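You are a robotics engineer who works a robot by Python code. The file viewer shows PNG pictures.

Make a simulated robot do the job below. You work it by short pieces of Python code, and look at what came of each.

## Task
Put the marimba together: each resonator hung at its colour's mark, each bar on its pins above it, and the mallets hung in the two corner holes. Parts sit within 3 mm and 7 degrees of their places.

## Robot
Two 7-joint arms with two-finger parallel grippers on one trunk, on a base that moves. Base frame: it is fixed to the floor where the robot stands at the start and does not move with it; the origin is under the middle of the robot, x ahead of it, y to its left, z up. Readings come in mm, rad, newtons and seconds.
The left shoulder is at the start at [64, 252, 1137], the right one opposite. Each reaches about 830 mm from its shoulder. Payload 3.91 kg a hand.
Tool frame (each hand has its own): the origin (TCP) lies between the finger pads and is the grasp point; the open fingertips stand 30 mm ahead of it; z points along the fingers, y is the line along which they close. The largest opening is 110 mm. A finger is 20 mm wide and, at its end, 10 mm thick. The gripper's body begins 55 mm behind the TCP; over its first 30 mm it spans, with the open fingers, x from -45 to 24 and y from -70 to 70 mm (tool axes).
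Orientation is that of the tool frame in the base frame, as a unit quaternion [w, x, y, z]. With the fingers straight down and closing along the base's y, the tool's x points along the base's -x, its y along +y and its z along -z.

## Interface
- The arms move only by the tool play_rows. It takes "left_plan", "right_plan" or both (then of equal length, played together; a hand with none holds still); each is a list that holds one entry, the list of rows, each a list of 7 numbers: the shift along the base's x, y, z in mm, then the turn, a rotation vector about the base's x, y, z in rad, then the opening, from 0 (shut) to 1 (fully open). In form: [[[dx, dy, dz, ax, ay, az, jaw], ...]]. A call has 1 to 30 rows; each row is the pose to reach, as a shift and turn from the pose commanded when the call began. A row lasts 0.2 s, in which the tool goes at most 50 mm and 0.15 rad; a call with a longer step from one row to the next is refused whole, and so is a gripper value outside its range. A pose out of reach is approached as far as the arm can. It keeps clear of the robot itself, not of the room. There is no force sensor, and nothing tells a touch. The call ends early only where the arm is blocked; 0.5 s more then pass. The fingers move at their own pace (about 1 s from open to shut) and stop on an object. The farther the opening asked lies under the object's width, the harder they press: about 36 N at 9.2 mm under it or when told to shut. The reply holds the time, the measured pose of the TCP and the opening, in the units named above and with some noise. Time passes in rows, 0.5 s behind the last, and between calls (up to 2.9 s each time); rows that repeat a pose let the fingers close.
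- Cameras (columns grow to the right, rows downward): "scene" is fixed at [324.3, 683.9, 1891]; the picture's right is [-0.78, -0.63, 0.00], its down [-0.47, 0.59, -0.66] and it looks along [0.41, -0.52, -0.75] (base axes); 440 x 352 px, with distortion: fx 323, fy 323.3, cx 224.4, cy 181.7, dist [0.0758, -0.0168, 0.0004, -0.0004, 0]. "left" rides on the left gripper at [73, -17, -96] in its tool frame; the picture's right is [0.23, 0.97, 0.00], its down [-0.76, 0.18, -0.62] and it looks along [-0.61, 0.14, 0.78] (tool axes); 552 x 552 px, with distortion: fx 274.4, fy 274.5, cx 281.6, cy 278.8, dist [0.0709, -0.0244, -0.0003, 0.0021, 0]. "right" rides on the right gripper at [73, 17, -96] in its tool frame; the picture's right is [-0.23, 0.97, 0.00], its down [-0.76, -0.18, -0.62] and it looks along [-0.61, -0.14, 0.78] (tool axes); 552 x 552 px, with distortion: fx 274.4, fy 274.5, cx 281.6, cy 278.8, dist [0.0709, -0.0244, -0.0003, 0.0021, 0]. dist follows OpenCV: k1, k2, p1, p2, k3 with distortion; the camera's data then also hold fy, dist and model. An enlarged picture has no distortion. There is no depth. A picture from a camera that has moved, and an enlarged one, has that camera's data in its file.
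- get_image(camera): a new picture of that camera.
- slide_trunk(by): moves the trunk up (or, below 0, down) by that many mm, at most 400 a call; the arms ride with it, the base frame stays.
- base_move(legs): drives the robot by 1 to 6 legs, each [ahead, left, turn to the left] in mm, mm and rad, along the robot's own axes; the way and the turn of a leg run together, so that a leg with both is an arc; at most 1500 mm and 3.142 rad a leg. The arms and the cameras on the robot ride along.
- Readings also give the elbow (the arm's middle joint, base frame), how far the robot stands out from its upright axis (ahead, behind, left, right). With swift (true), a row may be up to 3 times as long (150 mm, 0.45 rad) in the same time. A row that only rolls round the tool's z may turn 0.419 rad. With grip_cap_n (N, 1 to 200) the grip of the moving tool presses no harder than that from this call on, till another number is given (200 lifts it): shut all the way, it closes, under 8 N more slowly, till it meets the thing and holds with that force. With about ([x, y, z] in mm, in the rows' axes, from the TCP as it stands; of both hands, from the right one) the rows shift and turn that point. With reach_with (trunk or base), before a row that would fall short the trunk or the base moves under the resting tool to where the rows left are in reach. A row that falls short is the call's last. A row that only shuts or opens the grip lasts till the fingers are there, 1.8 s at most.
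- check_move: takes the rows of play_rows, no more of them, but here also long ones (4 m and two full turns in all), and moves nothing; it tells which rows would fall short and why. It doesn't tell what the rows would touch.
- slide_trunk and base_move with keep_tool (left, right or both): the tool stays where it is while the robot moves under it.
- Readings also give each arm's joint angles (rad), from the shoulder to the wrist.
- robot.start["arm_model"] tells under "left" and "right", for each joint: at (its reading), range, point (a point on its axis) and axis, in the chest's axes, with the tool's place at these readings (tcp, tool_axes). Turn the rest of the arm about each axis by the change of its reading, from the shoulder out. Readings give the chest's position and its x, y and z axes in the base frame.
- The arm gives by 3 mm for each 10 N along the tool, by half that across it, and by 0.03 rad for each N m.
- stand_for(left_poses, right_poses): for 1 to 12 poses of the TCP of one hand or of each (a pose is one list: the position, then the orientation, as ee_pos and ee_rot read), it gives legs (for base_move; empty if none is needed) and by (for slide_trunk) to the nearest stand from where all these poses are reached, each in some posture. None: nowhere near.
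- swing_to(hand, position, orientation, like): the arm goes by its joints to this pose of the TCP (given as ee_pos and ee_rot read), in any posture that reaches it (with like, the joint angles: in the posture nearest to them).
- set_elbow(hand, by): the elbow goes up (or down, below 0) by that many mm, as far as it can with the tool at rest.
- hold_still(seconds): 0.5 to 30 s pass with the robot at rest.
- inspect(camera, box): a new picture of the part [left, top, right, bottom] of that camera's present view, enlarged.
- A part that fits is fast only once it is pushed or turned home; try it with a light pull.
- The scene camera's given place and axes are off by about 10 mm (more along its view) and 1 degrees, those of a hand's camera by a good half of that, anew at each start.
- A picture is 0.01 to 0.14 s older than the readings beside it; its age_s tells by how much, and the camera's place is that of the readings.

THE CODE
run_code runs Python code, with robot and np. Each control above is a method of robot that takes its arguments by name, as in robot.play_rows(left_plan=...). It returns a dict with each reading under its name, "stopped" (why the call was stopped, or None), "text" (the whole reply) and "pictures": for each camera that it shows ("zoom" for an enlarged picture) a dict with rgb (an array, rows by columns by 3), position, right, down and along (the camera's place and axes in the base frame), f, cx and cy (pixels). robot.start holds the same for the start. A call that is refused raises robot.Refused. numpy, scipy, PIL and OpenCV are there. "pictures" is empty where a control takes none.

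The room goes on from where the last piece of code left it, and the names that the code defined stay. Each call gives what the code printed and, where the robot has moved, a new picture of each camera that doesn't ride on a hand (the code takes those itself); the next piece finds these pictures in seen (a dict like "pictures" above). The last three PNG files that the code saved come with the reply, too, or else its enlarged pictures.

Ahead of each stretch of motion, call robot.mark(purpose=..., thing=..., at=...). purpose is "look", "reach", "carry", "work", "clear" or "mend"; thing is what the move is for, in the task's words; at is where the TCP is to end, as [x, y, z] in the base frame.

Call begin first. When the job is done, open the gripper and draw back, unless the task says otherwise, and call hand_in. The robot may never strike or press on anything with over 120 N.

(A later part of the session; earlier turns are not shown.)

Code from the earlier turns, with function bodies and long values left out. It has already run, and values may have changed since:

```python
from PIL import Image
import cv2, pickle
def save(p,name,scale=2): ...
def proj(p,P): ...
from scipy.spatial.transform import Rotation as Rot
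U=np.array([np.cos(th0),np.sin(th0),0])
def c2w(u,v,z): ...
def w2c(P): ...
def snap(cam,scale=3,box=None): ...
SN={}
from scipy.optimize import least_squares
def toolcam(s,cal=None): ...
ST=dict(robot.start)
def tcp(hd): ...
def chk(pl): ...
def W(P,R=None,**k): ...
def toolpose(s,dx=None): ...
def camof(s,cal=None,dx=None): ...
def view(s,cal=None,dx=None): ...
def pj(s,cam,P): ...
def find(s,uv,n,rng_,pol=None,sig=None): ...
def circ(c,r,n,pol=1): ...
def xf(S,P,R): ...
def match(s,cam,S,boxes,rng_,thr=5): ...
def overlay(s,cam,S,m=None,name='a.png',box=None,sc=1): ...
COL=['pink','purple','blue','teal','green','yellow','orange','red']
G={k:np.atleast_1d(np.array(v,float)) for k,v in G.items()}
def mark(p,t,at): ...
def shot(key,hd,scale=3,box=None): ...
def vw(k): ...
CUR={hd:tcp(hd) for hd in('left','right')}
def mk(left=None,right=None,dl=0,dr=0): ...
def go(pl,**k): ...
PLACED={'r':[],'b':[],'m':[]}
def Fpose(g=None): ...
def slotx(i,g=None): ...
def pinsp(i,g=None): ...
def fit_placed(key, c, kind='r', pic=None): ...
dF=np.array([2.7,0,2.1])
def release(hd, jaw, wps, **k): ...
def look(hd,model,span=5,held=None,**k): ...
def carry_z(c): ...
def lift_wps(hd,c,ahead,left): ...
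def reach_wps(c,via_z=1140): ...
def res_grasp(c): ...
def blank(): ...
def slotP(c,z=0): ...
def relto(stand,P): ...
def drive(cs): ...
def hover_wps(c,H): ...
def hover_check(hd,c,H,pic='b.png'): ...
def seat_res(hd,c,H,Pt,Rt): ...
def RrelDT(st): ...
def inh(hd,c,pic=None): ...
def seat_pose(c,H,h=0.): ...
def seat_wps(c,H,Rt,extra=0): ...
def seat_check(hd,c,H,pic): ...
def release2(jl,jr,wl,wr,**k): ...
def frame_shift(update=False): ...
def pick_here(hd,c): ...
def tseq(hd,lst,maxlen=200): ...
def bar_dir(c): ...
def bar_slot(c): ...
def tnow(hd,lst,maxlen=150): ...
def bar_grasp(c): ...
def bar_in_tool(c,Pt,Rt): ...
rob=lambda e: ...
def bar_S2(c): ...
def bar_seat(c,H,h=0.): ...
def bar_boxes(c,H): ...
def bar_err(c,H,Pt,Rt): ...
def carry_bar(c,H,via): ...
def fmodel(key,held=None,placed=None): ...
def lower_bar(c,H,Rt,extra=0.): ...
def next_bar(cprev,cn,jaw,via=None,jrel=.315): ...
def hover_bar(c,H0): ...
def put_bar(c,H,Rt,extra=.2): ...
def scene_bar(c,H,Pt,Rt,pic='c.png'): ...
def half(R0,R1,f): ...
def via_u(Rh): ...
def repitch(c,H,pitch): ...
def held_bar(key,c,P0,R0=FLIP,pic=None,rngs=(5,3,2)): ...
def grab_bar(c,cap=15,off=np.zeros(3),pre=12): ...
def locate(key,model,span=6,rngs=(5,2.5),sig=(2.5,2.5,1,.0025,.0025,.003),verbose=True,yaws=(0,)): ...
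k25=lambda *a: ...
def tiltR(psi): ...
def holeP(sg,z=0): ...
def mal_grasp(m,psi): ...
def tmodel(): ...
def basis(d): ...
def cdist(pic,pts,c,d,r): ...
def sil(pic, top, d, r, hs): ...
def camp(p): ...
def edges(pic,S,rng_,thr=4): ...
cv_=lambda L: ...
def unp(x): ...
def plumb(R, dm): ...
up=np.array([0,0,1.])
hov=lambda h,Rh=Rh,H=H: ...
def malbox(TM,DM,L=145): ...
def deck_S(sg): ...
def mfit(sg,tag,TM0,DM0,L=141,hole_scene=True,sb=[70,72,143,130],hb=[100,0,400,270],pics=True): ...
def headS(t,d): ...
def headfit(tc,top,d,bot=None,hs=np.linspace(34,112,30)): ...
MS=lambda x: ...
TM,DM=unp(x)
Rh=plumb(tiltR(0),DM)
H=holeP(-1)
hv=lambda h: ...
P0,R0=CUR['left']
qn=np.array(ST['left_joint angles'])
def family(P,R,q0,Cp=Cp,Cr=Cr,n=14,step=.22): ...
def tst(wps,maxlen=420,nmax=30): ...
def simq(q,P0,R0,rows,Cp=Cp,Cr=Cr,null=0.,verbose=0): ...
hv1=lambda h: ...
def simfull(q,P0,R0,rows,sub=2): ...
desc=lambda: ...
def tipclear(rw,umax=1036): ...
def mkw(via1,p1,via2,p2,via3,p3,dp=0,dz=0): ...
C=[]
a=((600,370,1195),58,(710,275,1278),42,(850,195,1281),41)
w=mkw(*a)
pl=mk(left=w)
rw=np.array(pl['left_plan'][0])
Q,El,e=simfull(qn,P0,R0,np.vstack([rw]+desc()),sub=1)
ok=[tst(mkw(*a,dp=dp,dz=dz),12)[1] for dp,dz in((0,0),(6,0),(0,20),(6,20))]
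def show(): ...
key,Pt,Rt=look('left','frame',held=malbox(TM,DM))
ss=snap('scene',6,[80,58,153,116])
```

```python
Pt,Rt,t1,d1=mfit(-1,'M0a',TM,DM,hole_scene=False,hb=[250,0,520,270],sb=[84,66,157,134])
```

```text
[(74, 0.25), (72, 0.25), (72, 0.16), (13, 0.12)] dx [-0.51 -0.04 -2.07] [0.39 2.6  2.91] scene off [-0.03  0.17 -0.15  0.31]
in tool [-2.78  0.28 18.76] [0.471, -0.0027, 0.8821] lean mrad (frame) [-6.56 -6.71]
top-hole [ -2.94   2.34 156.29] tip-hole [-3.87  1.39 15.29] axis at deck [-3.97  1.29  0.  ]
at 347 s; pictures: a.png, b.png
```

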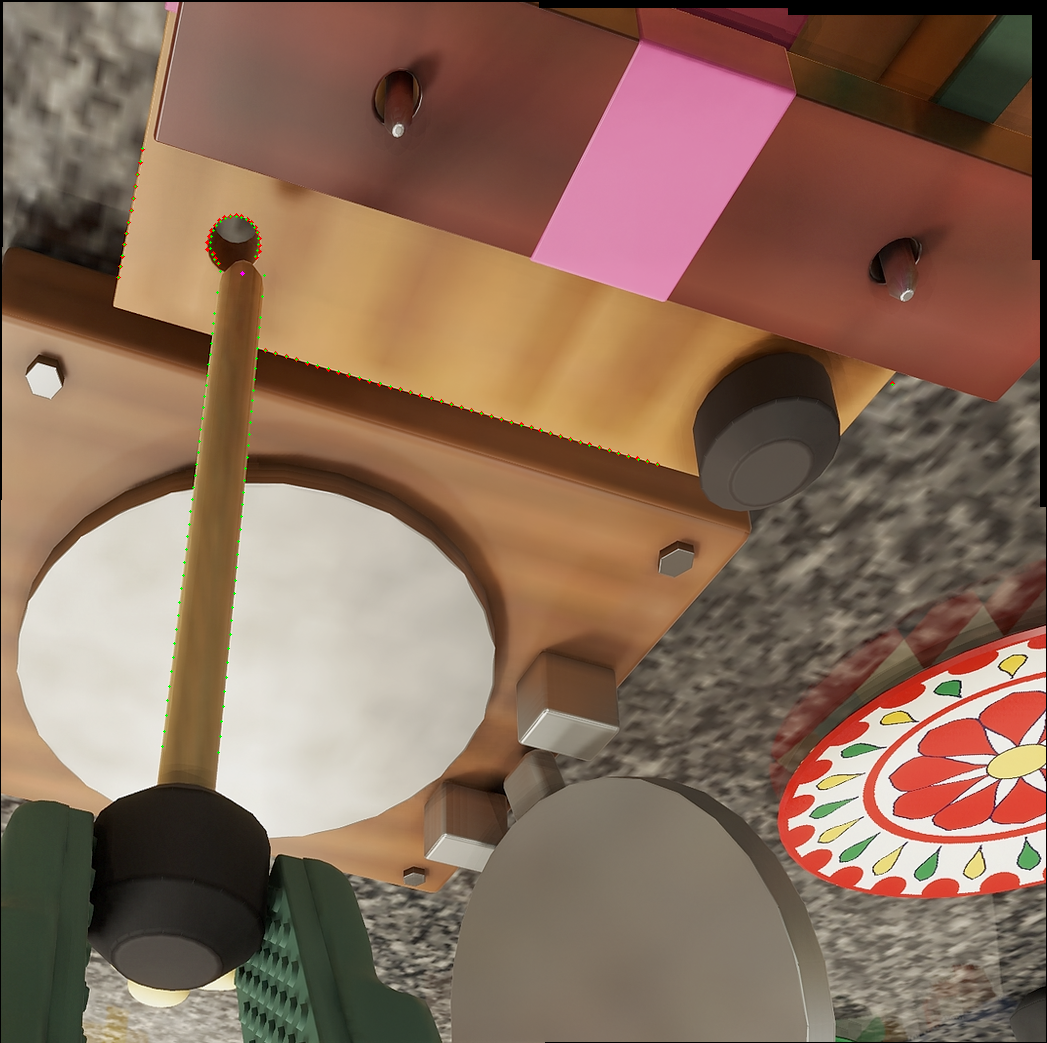

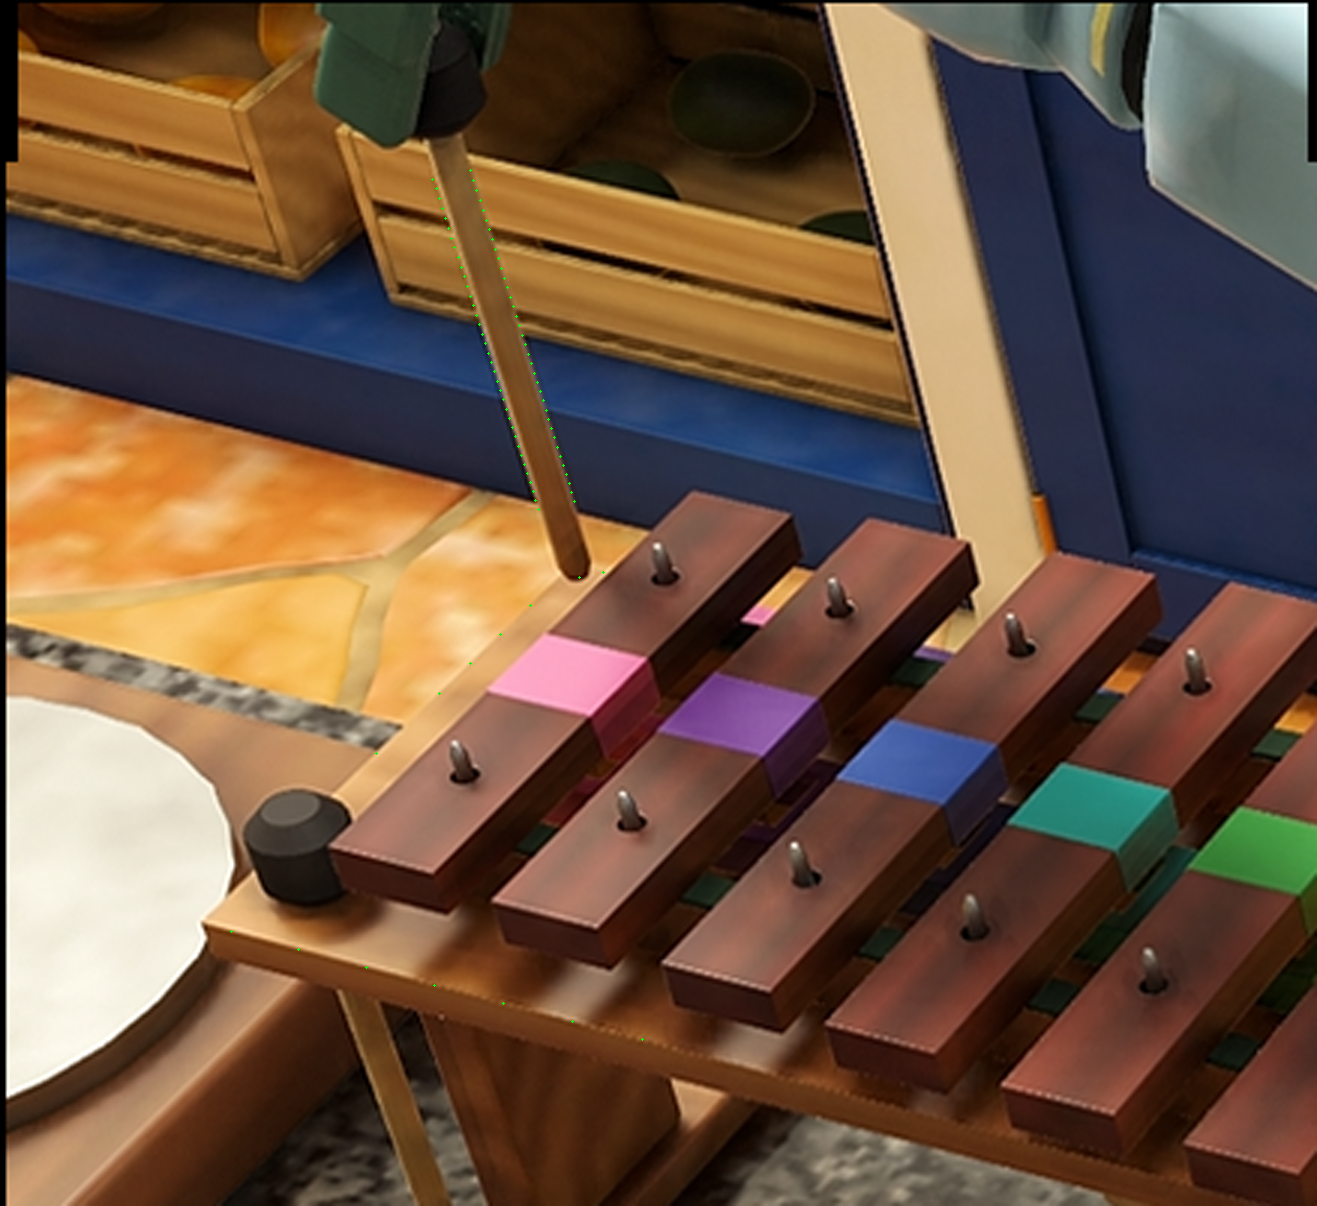

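```python
def apex(pic,t,d,h0,rng_):
    a=proj(pic,t+h0*d);b=proj(pic,t+(h0+1)*d);k=np.linalg.norm(b-a);n=(b-a)/k
    off,st=find(pic,a[None],n[None],rng_,None,sig=rng_*2);return a+off[0]*n,n,h0+off[0]/k,st[0]
# mallet 1 as it hovered (values of that fit)
t_1=np.array([-1.57,.53,18.31]);d_1=unp([0,0,0,.47,-.0012])[1]
Rf=Fpose()[1];top1=holeP(1)+Rf@[-2.42,2.26,158.6];w1=Rf@np.array([.00351,.0005,-1.])
_,_,hA,s1=apex(toolcam(SN['M1ah']),t_1,d_1,153,8);_,_,hB,s2=apex(view(SN['M1as']),top1+dF+[-.03,-.11,0],w1,144,3);print('apex h',hA,s1,hB,s2)
def mfit2(sg,tag,TM0,DM0,x0=None,scene_apex=True,hmin3=70):
    sh,ss=SN[tag+'h'],SN[tag+'s'];H=holeP(sg);tc=toolcam(sh);sv=view(ss);Pf,Rf=Fpose()
    SD=deck_S(sg);SD=np.delete(SD,np.s_[28:56],0)
    SD=np.vstack([SD]+[xf(circ((slotx(i_,G),g*pinsp(i_,G)/2,41.),.85,12,-1),Pf,Rf) for i_ in range(8) for g in(-1,1)])
    x=np.r_[np.zeros(6),TM0,DM0[:2],np.zeros(3),0.]
    if x0 is not None: x[:6]=x0
    def U_(x):
        Pt,Rt=toolpose(sh,x[:6]);t,d=unp(x[6:11]);return Pt,Rt,t,d
    cs=camof(ss)
    for it,rg in enumerate((6,4,2.5)):
        Pt,Rt,t,d=U_(x);hgt=(Pt+Rt@t-H)[2];hmax=min(135,hgt-4)
        B=[(Pt+Rt@c,Rt@R_,hs_) for c,R_,hs_ in malbox(t,d,141)]+[b for b in fmodel(tag+'h')(G)[1] if b[0][2]>H[2]+5]
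        i1,q1,n1=match(sh,camof(sh,dx=x[:6]),SD,B,rg)
        hs=np.linspace(34,hmax,36);i2,q2,n2=edges(tc,sil(tc,t,d,3.93,hs),rg)
        hs3=np.linspace(hmin3,hmax,30)
        S3=lambda x:(lambda Pt,Rt,t,d:sil(sv,Pt+Rt@t+dF+x[11:14],Rt@d,3.93+x[14],hs3))(*U_(x))
        i3,q3,n3=edges(sv,S3(x),rg*.6)
        qa,na,_,sa=apex(tc,t,d,hA,10);qb,nb,_,sb_=apex(sv,Pt+Rt@t+dF,Rt@d,hB,4)
        def parts(x):
            Pt,Rt,t,d=U_(x)
            return [((pj(sh,camof(sh,dx=x[:6]),SD[i1,:3])-q1)*n1).sum(1),((pj(tc,camp(tc),sil(tc,t,d,3.93,hs)[i2,:3])-q2)*n2).sum(1),
                    ((pj(ss,cs,S3(x)[i3,:3])-q3)*n3).sum(1)*.5,np.array([(proj(tc,t+hA*d)-qa)@na]*4),np.array([(proj(sv,Pt+Rt@(t+hB*d)+dF+x[11:14])-qb)@nb]*(4 if scene_apex else 0))]
        E=lambda x:np.r_[np.concatenate([rob(e) for e in parts(x)]),x[:6]/[2.5,2.5,1,.0025,.0025,.003],(x[6:9]-TM0)/.25,(x[9:11]-DM0[:2])/.01,x[11:14]/.25,x[14]/.3]
        x=least_squares(E,x,x_scale=[1,1,1,.003,.003,.003,1,1,1,.003,.003,1,1,1,1]).x
    Pt,Rt,t,d=U_(x);top=Pt+Rt@t;w=Rt@d
    print([(len(e),round(float(np.median(np.abs(e))),2)) for e in parts(x) if len(e)],sa,sb_,'dx',x[:3],x[3:6]*1000,'scene off',x[11:])
    print('in tool',t,d.round(4).tolist(),'lean mrad (frame)',(Rf.T@w)[:2]*1000)
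    print('top-hole',Rf.T@(top-H),'tip-hole',Rf.T@(top+141*w-H),'axis at deck',Rf.T@(top+(top-H)[2]/-w[2]*w-H))
    im=overlay(sh,camof(sh,dx=x[:6]),SD,(i1,q1),None);cv2.circle(im,tuple(int(round(a)) for a in proj(tc,t+hA*d)),2,(255,0,255),-1);Image.fromarray(im[:480]).save('a.png')
    return Pt,Rt,t,d
Pt,Rt,t1,d1=mfit2(-1,'M0a',TM,DM,G['dx_'+key])
_=mfit2(-1,'M0a',TM,DM,G['dx_'+key],scene_apex=False)
```

```text
apex h 154.2543822185855 2.2299738 144.10368602786548 70.451065
[(96, 0.15), (72, 0.22), (59, 0.15), (4, 0.03), (4, 0.05)] 34.4595 71.44014 dx [-2.56 -0.6  -0.21] [ 1.61 -2.02  1.86] scene off [0.06 0.08 0.03 0.25]
in tool [-2.91  0.27 18.74] [0.4609, 0.0001, 0.8875] lean mrad (frame) [ 9.66 -4.14]
top-hole [ -4.89   2.39 158.27] tip-hole [-3.53  1.81 17.28] axis at deck [-3.36  1.74  0.  ]
[(96, 0.15), (72, 0.23), (58, 0.15), (4, 0.03)] 34.406837 70.75707 dx [-2.56 -0.6  -0.22] [ 1.62 -2.03  1.85] scene off [0.05 0.1  0.   0.23]
in tool [-2.89  0.27 18.77] [0.4608, 0.0001, 0.8875] lean mrad (frame) [ 9.77 -4.08]
top-hole [ -4.89   2.39 158.24] tip-hole [-3.51  1.81 17.24] axis at deck [-3.34  1.74  0.  ]
at 347 s; pictures: a.png
```

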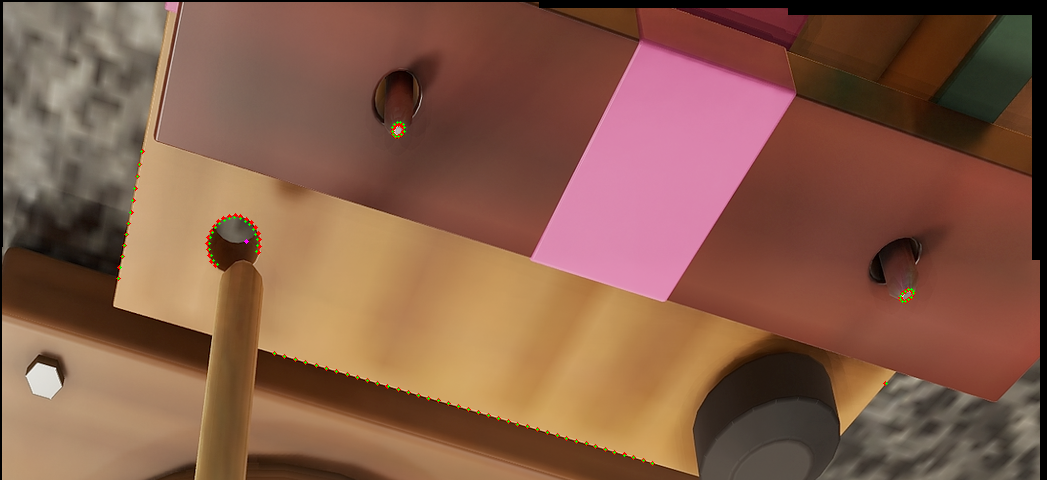

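```python
_,_,hA,s1=apex(toolcam(SN['M1ah']),t_1,d_1,146.8,3);print(hA,s1)
_,_,hA2,s1=apex(toolcam(SN['M1hz']),t_1,d_1,146.8,4);print(hA2,s1)
Pt,Rt,t1,d1=mfit2(-1,'M0a',TM,DM,G['dx_'+key])
```

```text
147.32662638662902 35.82837
147.32507972481147 32.487133
[(95, 0.16), (72, 0.12), (60, 0.21), (4, 0.04), (4, 0.2)] 33.8408 72.48085 dx [-2.56 -0.57 -0.21] [ 1.44 -2.07  1.89] scene off [0.21 0.23 0.12 0.23]
in tool [-2.95  0.28 18.79] [0.4645, -0.0006, 0.8856] lean mrad (frame) [ 5.59 -5.  ]
top-hole [ -4.82   2.43 158.25] tip-hole [-4.04  1.72 17.26] axis at deck [-3.94  1.64  0.  ]
at 347 s; pictures: a.png
```

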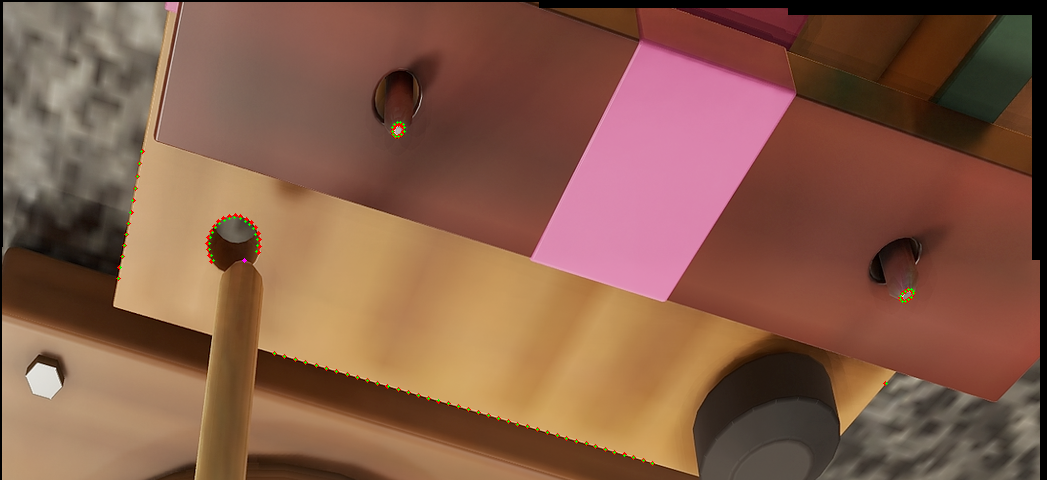

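```python
TM,DM=t1,d1;CUR['left']=(Pt,Rt)
Rh=plumb(Rt,DM);hv=lambda h:H+h*up-Rh@TM
pl=mk(left=[W(hv(146.5),Rh,v=6)]);chk(pl)
r=go(pl)
def remeasure(tag,sg=-1,hb=[230,0,520,270],sb=[84,66,157,134],**k):
    sh=snap('left',4,hb);sh['w']=ST['left_width'];SN[tag+'h']=sh;SN[tag+'s']=snap('scene',6,sb)
    key,Pt,Rt=look('left','frame',held=malbox(TM,DM))
    Pr,Rr=toolpose(sh);x0=np.r_[Pt-Pr,Rot.from_matrix(Rt@Rr.T).as_rotvec()]
    return mfit2(sg,tag,TM,DM,x0,**k)
Pt,Rt,t1,d1=remeasure('M0b',scene_apex=False)
```

```text
[3] every row is in reach
left 3 rows; reading - plan [ 2.6  -0.76  1.25] [ 2.73  1.27 -2.16] w 22.9 t 348.5
L93 coarse 7.9/2.2 32 med 0.22 out 0.00 dx [-1.22 -0.73 -0.47] [ 2.78 -0.75  0.28]
[(86, 0.12), (72, 0.12), (60, 0.26), (4, 0.03)] 57.902946 34.256687 dx [-1.19 -0.61 -0.62] [ 2.76 -1.49  1.05] scene off [0.13 0.23 0.   0.14]
in tool [-2.98  0.3  18.85] [0.4678, -0.0015, 0.8838] lean mrad (frame) [-1.32  3.57]
top-hole [ -0.14  -1.26 147.37] tip-hole [-0.33 -0.75  6.37] axis at deck [-0.34 -0.73  0.  ]
at 348 s; pictures: scene, a.png
```

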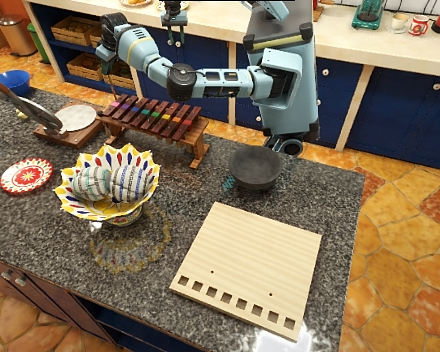

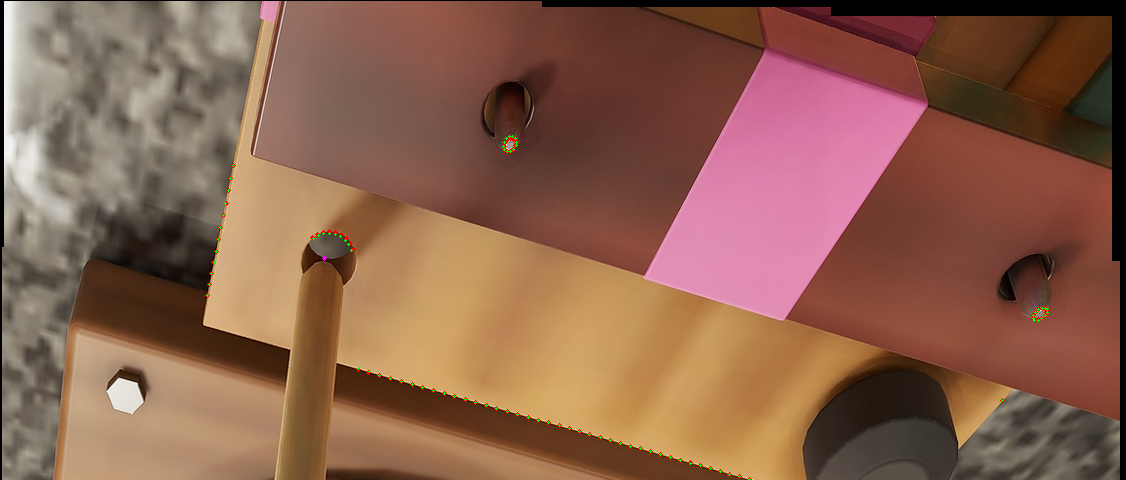

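```python
TM,DM=t1,d1;CUR['left']=(Pt,Rt)
Rh=plumb(Rt,DM);hv=lambda h:H+h*up-Rh@TM
pl=mk(left=[W(hv(143),Rh,v=5,r=1),W(hv(128),Rh,v=6,r=2),W(hv(58),Rh,v=18)]);chk(pl)
r=go(pl);show()
key,Pt,Rt=look('left','frame',held=malbox(TM,DM));print('top-hole',Fpose()[1].T@(Pt+Rt@TM-H),'axis at deck',Fpose()[1].T@(Pt+Rt@(TM+58*DM)-H))
s=SN[key];overlay(s,camof(s,dx=G['dx_'+key]),s['S'],s['m'],'a.png',box=[400,0,1500,800])
ss=snap('scene',6,[80,76,153,150]);save(ss,'b.png',2)
```

```text
[8] every row is in reach
left 8 rows; reading - plan [2.4  2.72 0.65] [-7.68 -1.15  1.18] w 22.9 t 350.5
t 350.5 chest [976.6, -483.6, 1234.9]
left [1431.3   55.1 1135.4] c [1064.48   96.2  1135.4 ] z [0.4463, 0.1366, -0.8844] w 22.9 q [1.796, 0.586, -1.271, 1.218, 1.264, -1.375, 0.401] elb [ 690.11  185.42 1228.9 ]
right [1448.4 -344.9 1191.4] c [ 960.99 -290.55 1191.4 ] z [-0.0024, -0.0099, -0.9999] w 39.1 q [2.306, 0.421, -1.805, 1.515, 2.009, -1.585, 2.424] elb [ 839.38 -574.46 1367.4 ]
L94 coarse 6.9/1.7 42 med 0.29 out 0.05 dx [-1.2  -0.43 -1.62] [ 0.38 -0.58 -1.47]
top-hole [ 0.36  1.08 58.18] axis at deck [0.34 0.54 0.18]
at 350 s; pictures: scene, a.png, b.png
```

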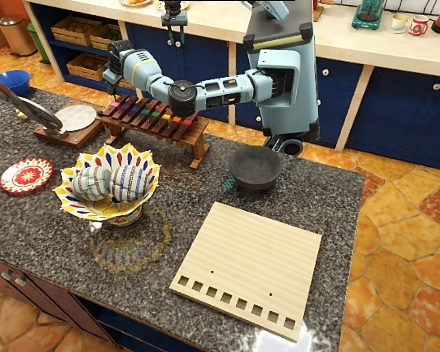

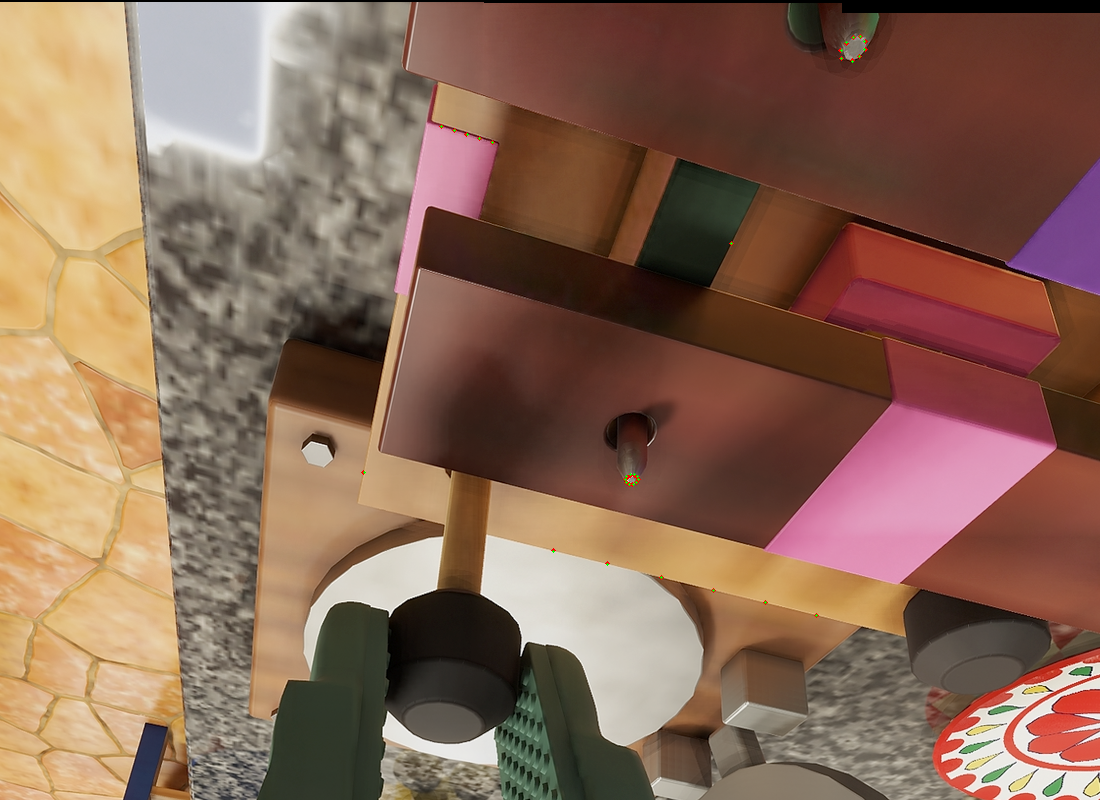

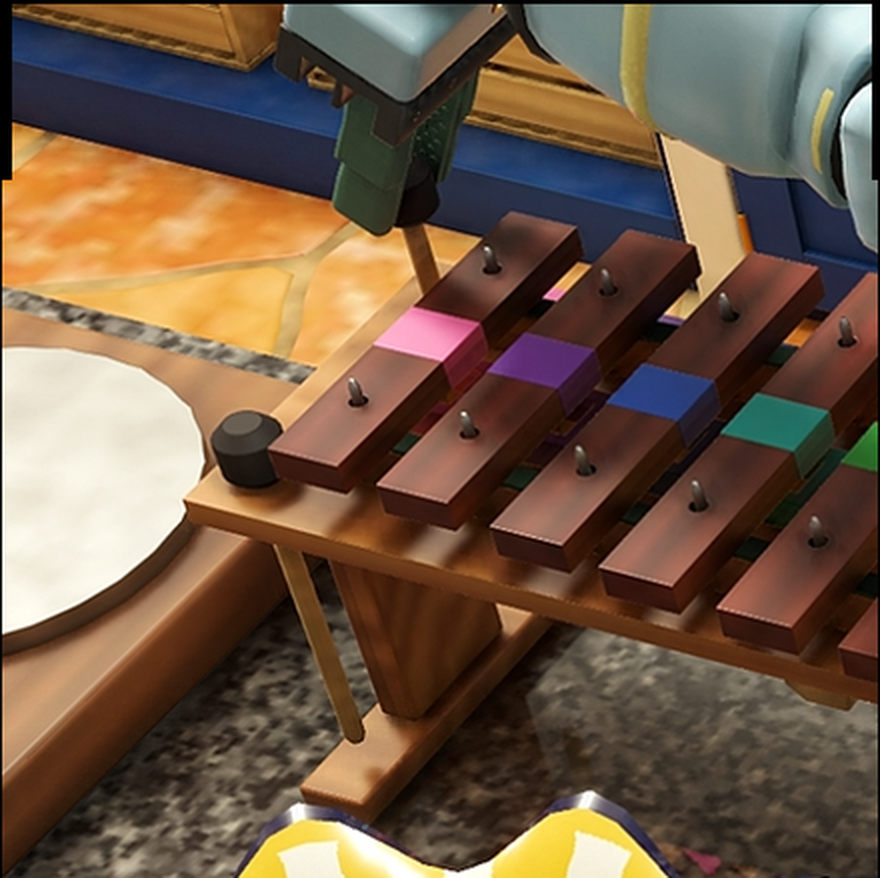

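```python
Rh=Rt;hv=lambda h:H+(h-23)*up-Rh@(TM+23*DM)
pl=mk(left=[W(hv(35),Rh,v=14,r=2),W(hv(23.3),Rh,v=5)]);chk(pl)
r=go(pl);show()
key,Pt,Rt=look('left','frame',held=malbox(TM,DM));print('top-hole',Fpose()[1].T@(Pt+Rt@TM-H))
ss=snap('scene',6,[80,76,153,150]);save(ss,'b.png',2);save(SN[key],'a.png',.6)
```

```text
[5] every row is in reach
left 5 rows; reading - plan [1.   0.35 0.84] [ 2.47 -0.47 -0.1 ] w 22.9 t 352.0
t 352.0 chest [976.6, -483.4, 1234.9]
left [1429.8   53.1 1100.9] c [1062.45   94.75 1100.9 ] z [0.4484, 0.136, -0.8834] w 22.9 q [1.733, 0.599, -1.279, 1.253, 1.227, -1.326, 0.426] elb [ 688.5   192.64 1211.5 ]
right [1448.4 -344.7 1191.3] c [ 961.05 -290.36 1191.3 ] z [-0.0032, -0.0117, -0.9999] w 39.1 q [2.306, 0.421, -1.806, 1.515, 2.009, -1.585, 2.424] elb [ 839.38 -574.46 1367.4 ]
L95 coarse 5.4/1.9 19 med 0.33 out 0.11 dx [-2.    0.33 -1.63] [ 1.03 -0.29  1.36]
top-hole [-0.6  -0.79 22.88]
at 352 s; pictures: scene, b.png, a.png
```

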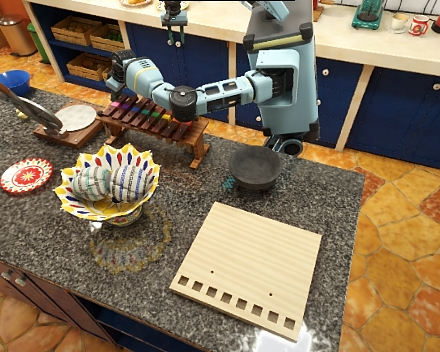

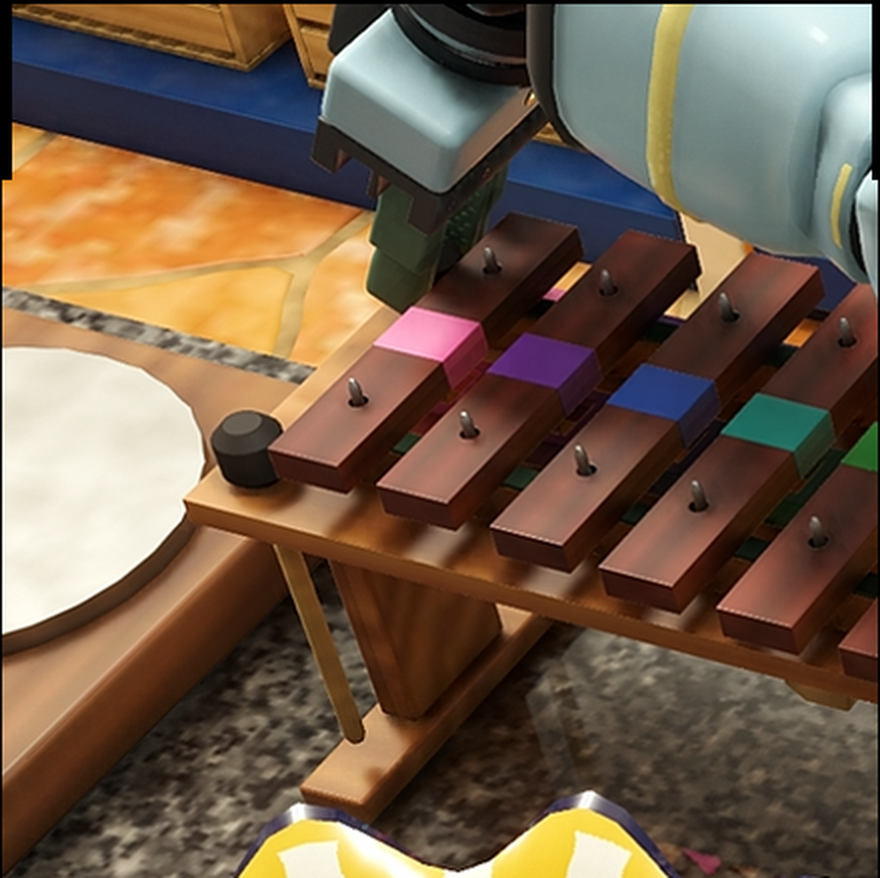

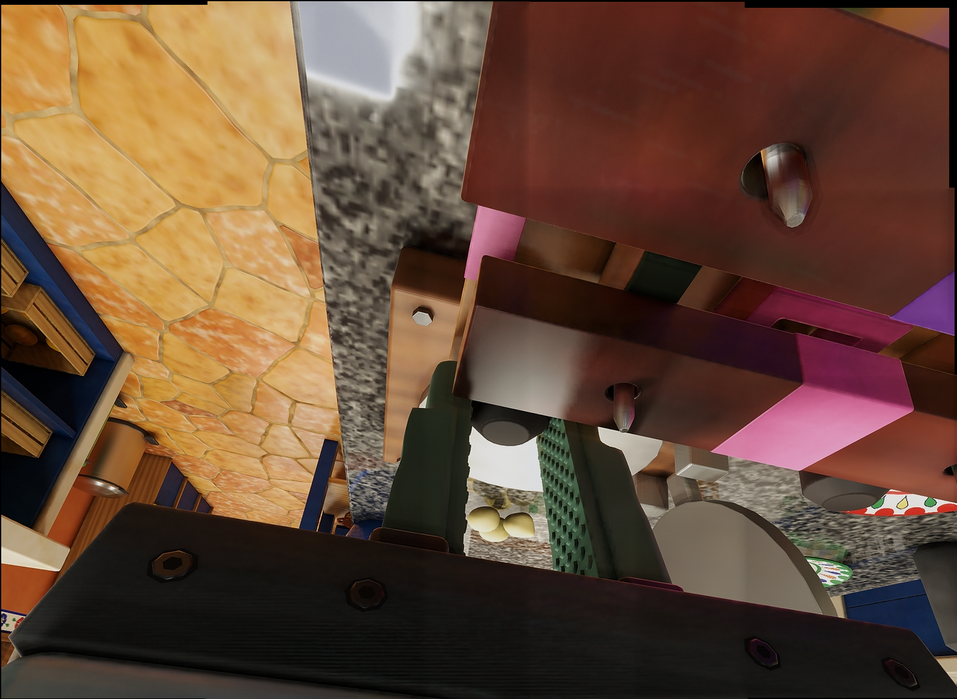

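```python
P0,R0=CUR['left'];Pe=P0+190*up-60*U
pl=release('left',.6,[W(P0+35*up-4*U,R0,v=20),W(Pe,R0)])
pl['left_plan'][0][0][6]=.39
for j,r_ in enumerate(pl['left_plan'][0]): r_[6]=.39 if r_[2]<45 else .6
t=robot.check_move(**pl)['text'];print(t)
if t.startswith('every row is in reach'):
    mark('clear','mallet',Pe)
    r=go(pl);PLACED['m'].append(0);show()
    key,Pt,Rt=look('left','frame');save(SN[key],'a.png',.7)
    ss=frame_shift();save(ss,'b.png',1.6)
```

```text
every row is in reach
left 8 rows; reading - plan [1.3  1.85 0.66] [-2.18  0.58 -1.03] w 65.8 t 354.2
t 354.2 chest [975.7, -484.6, 1236.0]
left [1372.6   35.4 1290.3] c [1002.57   94.99 1290.3 ] z [0.4465, 0.1362, -0.8844] w 65.8 q [2.039, 0.639, -1.197, 1.309, 1.396, -1.663, 0.44] elb [ 663.24  197.32 1301.  ]
right [1448.5 -344.8 1191. ] c [ 961.12 -290.49 1191.  ] z [-0.0032, -0.0117, -0.9999] w 39.1 q [2.3, 0.419, -1.808, 1.511, 2.009, -1.581, 2.423] elb [ 839.63 -570.66 1369.4 ]
L96 coarse 8.0/3.4 60 med 0.35 out 0.02 dx [-2.2  -1.18 -0.88] [1.36 0.17 0.05]
frame moved by [-0.22  0.78] 0.187 46 0.24
at 354 s; pictures: scene, a.png, b.png
```

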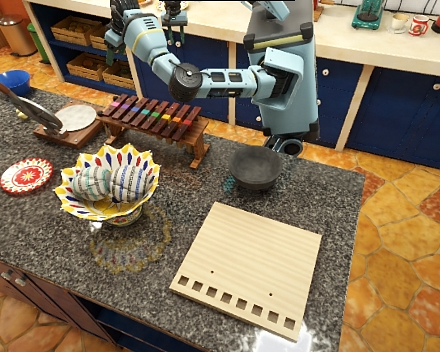

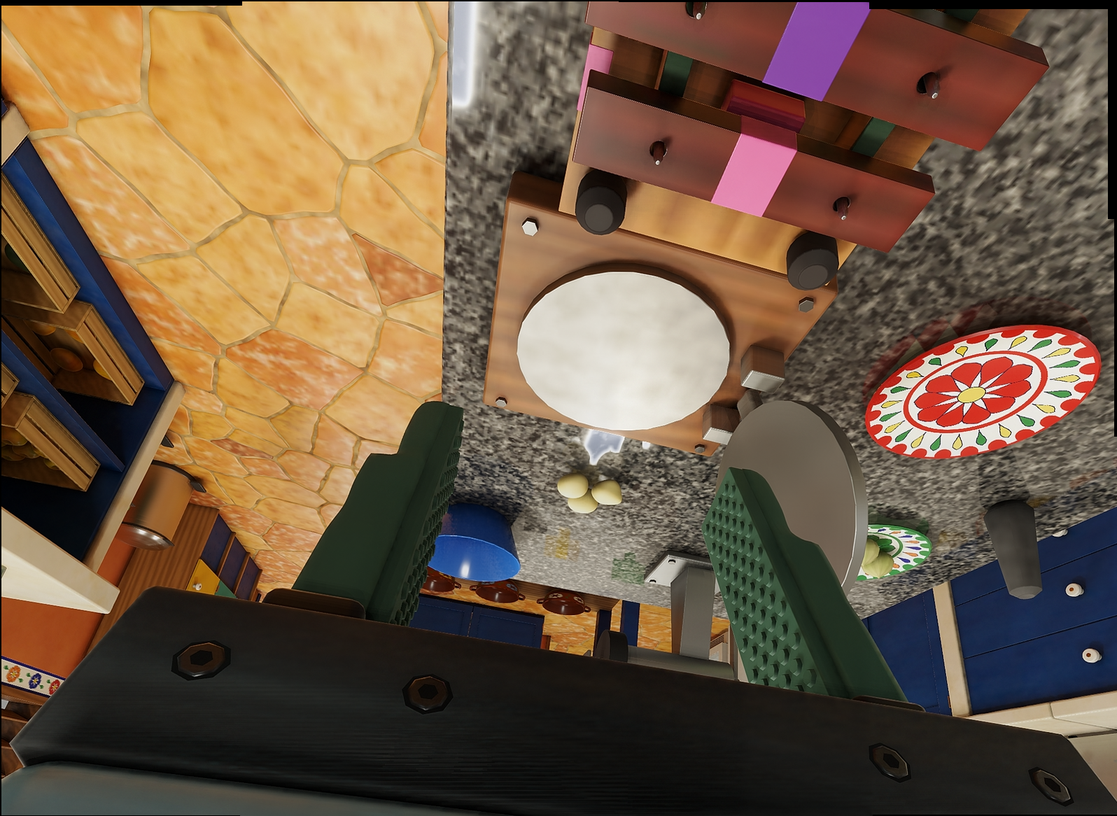

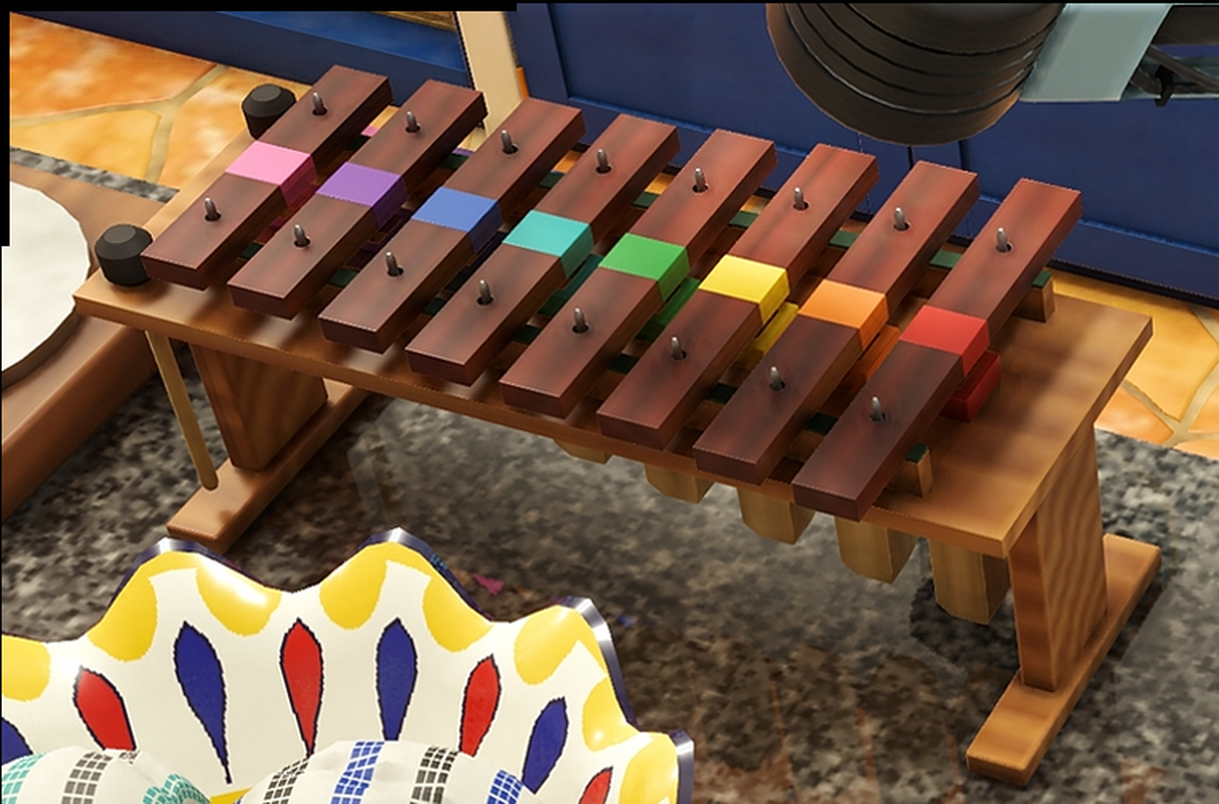

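```python
hp=vw(key);sv=view(ss);Rf=Fpose()[1];dn=np.array([0,0,-1.])
def headall(pic,t,d):
    a,b,c=headS(t,d);v=pic['position']-t;v-=(v@d)*d;v/=np.linalg.norm(v)
    return np.vstack([a,sil(pic,t,d,12,np.linspace(6,16,6))])
for sg in(1,-1):
    H=holeP(sg);x=np.array([0,0,23.])
    for rg in(3,2):
        M=[]
        for pic,off in((hp,0*dF),(sv,dF)):
            S=headall(pic,H+x+off,dn);i,q,n=edges(pic,S,rg,thr=3);M.append((pic,S[i,:3]-x,q,n))
        E=lambda x:np.concatenate([rob(((pj(p,camp(p),S+x)-q)*n).sum(1)) for p,S,q,n in M])
        x=least_squares(E,x).x
    print('mallet',sg,'top - hole',Rf.T@x,[len(m_[1]) for m_ in M],np.median(np.abs(E(x))).round(2))
```

```text
mallet 1 top - hole [-0.55 -0.72 22.38] [58, 58] 0.47
mallet -1 top - hole [-0.3  -0.74 22.58] [54, 57] 0.42
at 354 s; pictures: none, as the robot has not moved
```

```python
SN['Sfin']=ss;F=G['F'].copy();G['F']=F+np.r_[dF,0]
try:
    for c in COL: fit_placed('Sfin',c,kind='b')
finally: G['F']=F
s=snap('scene',2);save(s,'a.png',1.3)
```

```text
placed b pink 60 med 0.10 off [0.2  0.19 0.55] deg [-0.3  -0.05  0.  ]
placed b purple 60 med 0.09 off [ 0.3  -0.08  0.98] deg [-0.26 -0.07  0.03]
placed b blue 60 med 0.12 off [-0.69 -0.17  0.05] deg [-0.23 -0.08 -0.11]
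placed b teal 60 med 0.11 off [0.16 0.7  0.12] deg [-0.42 -0.07 -0.41]
placed b green 60 med 0.08 off [0.3  0.62 0.2 ] deg [-0.24 -0.12  0.17]
placed b yellow 60 med 0.17 off [-0.31 -0.36  0.74] deg [-0.14 -0.1   0.12]
placed b orange 60 med 0.14 off [-0.35 -0.02  0.57] deg [-0.17 -0.14 -0.01]
placed b red 59 med 0.15 off [-0.53  0.37  0.43] deg [-0.22 -0.25 -0.16]
at 354 s; pictures: a.png
```

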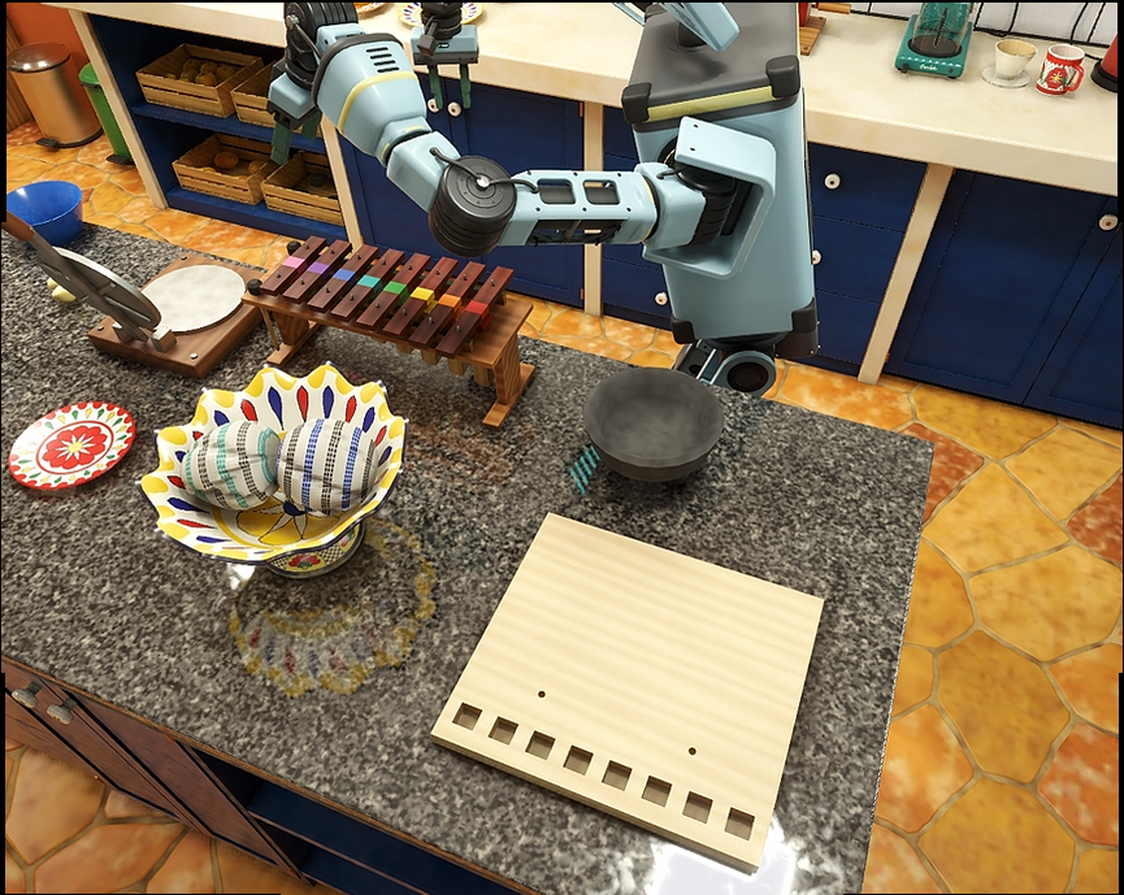

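Request:
hand_in()

```text
Handed in.
```

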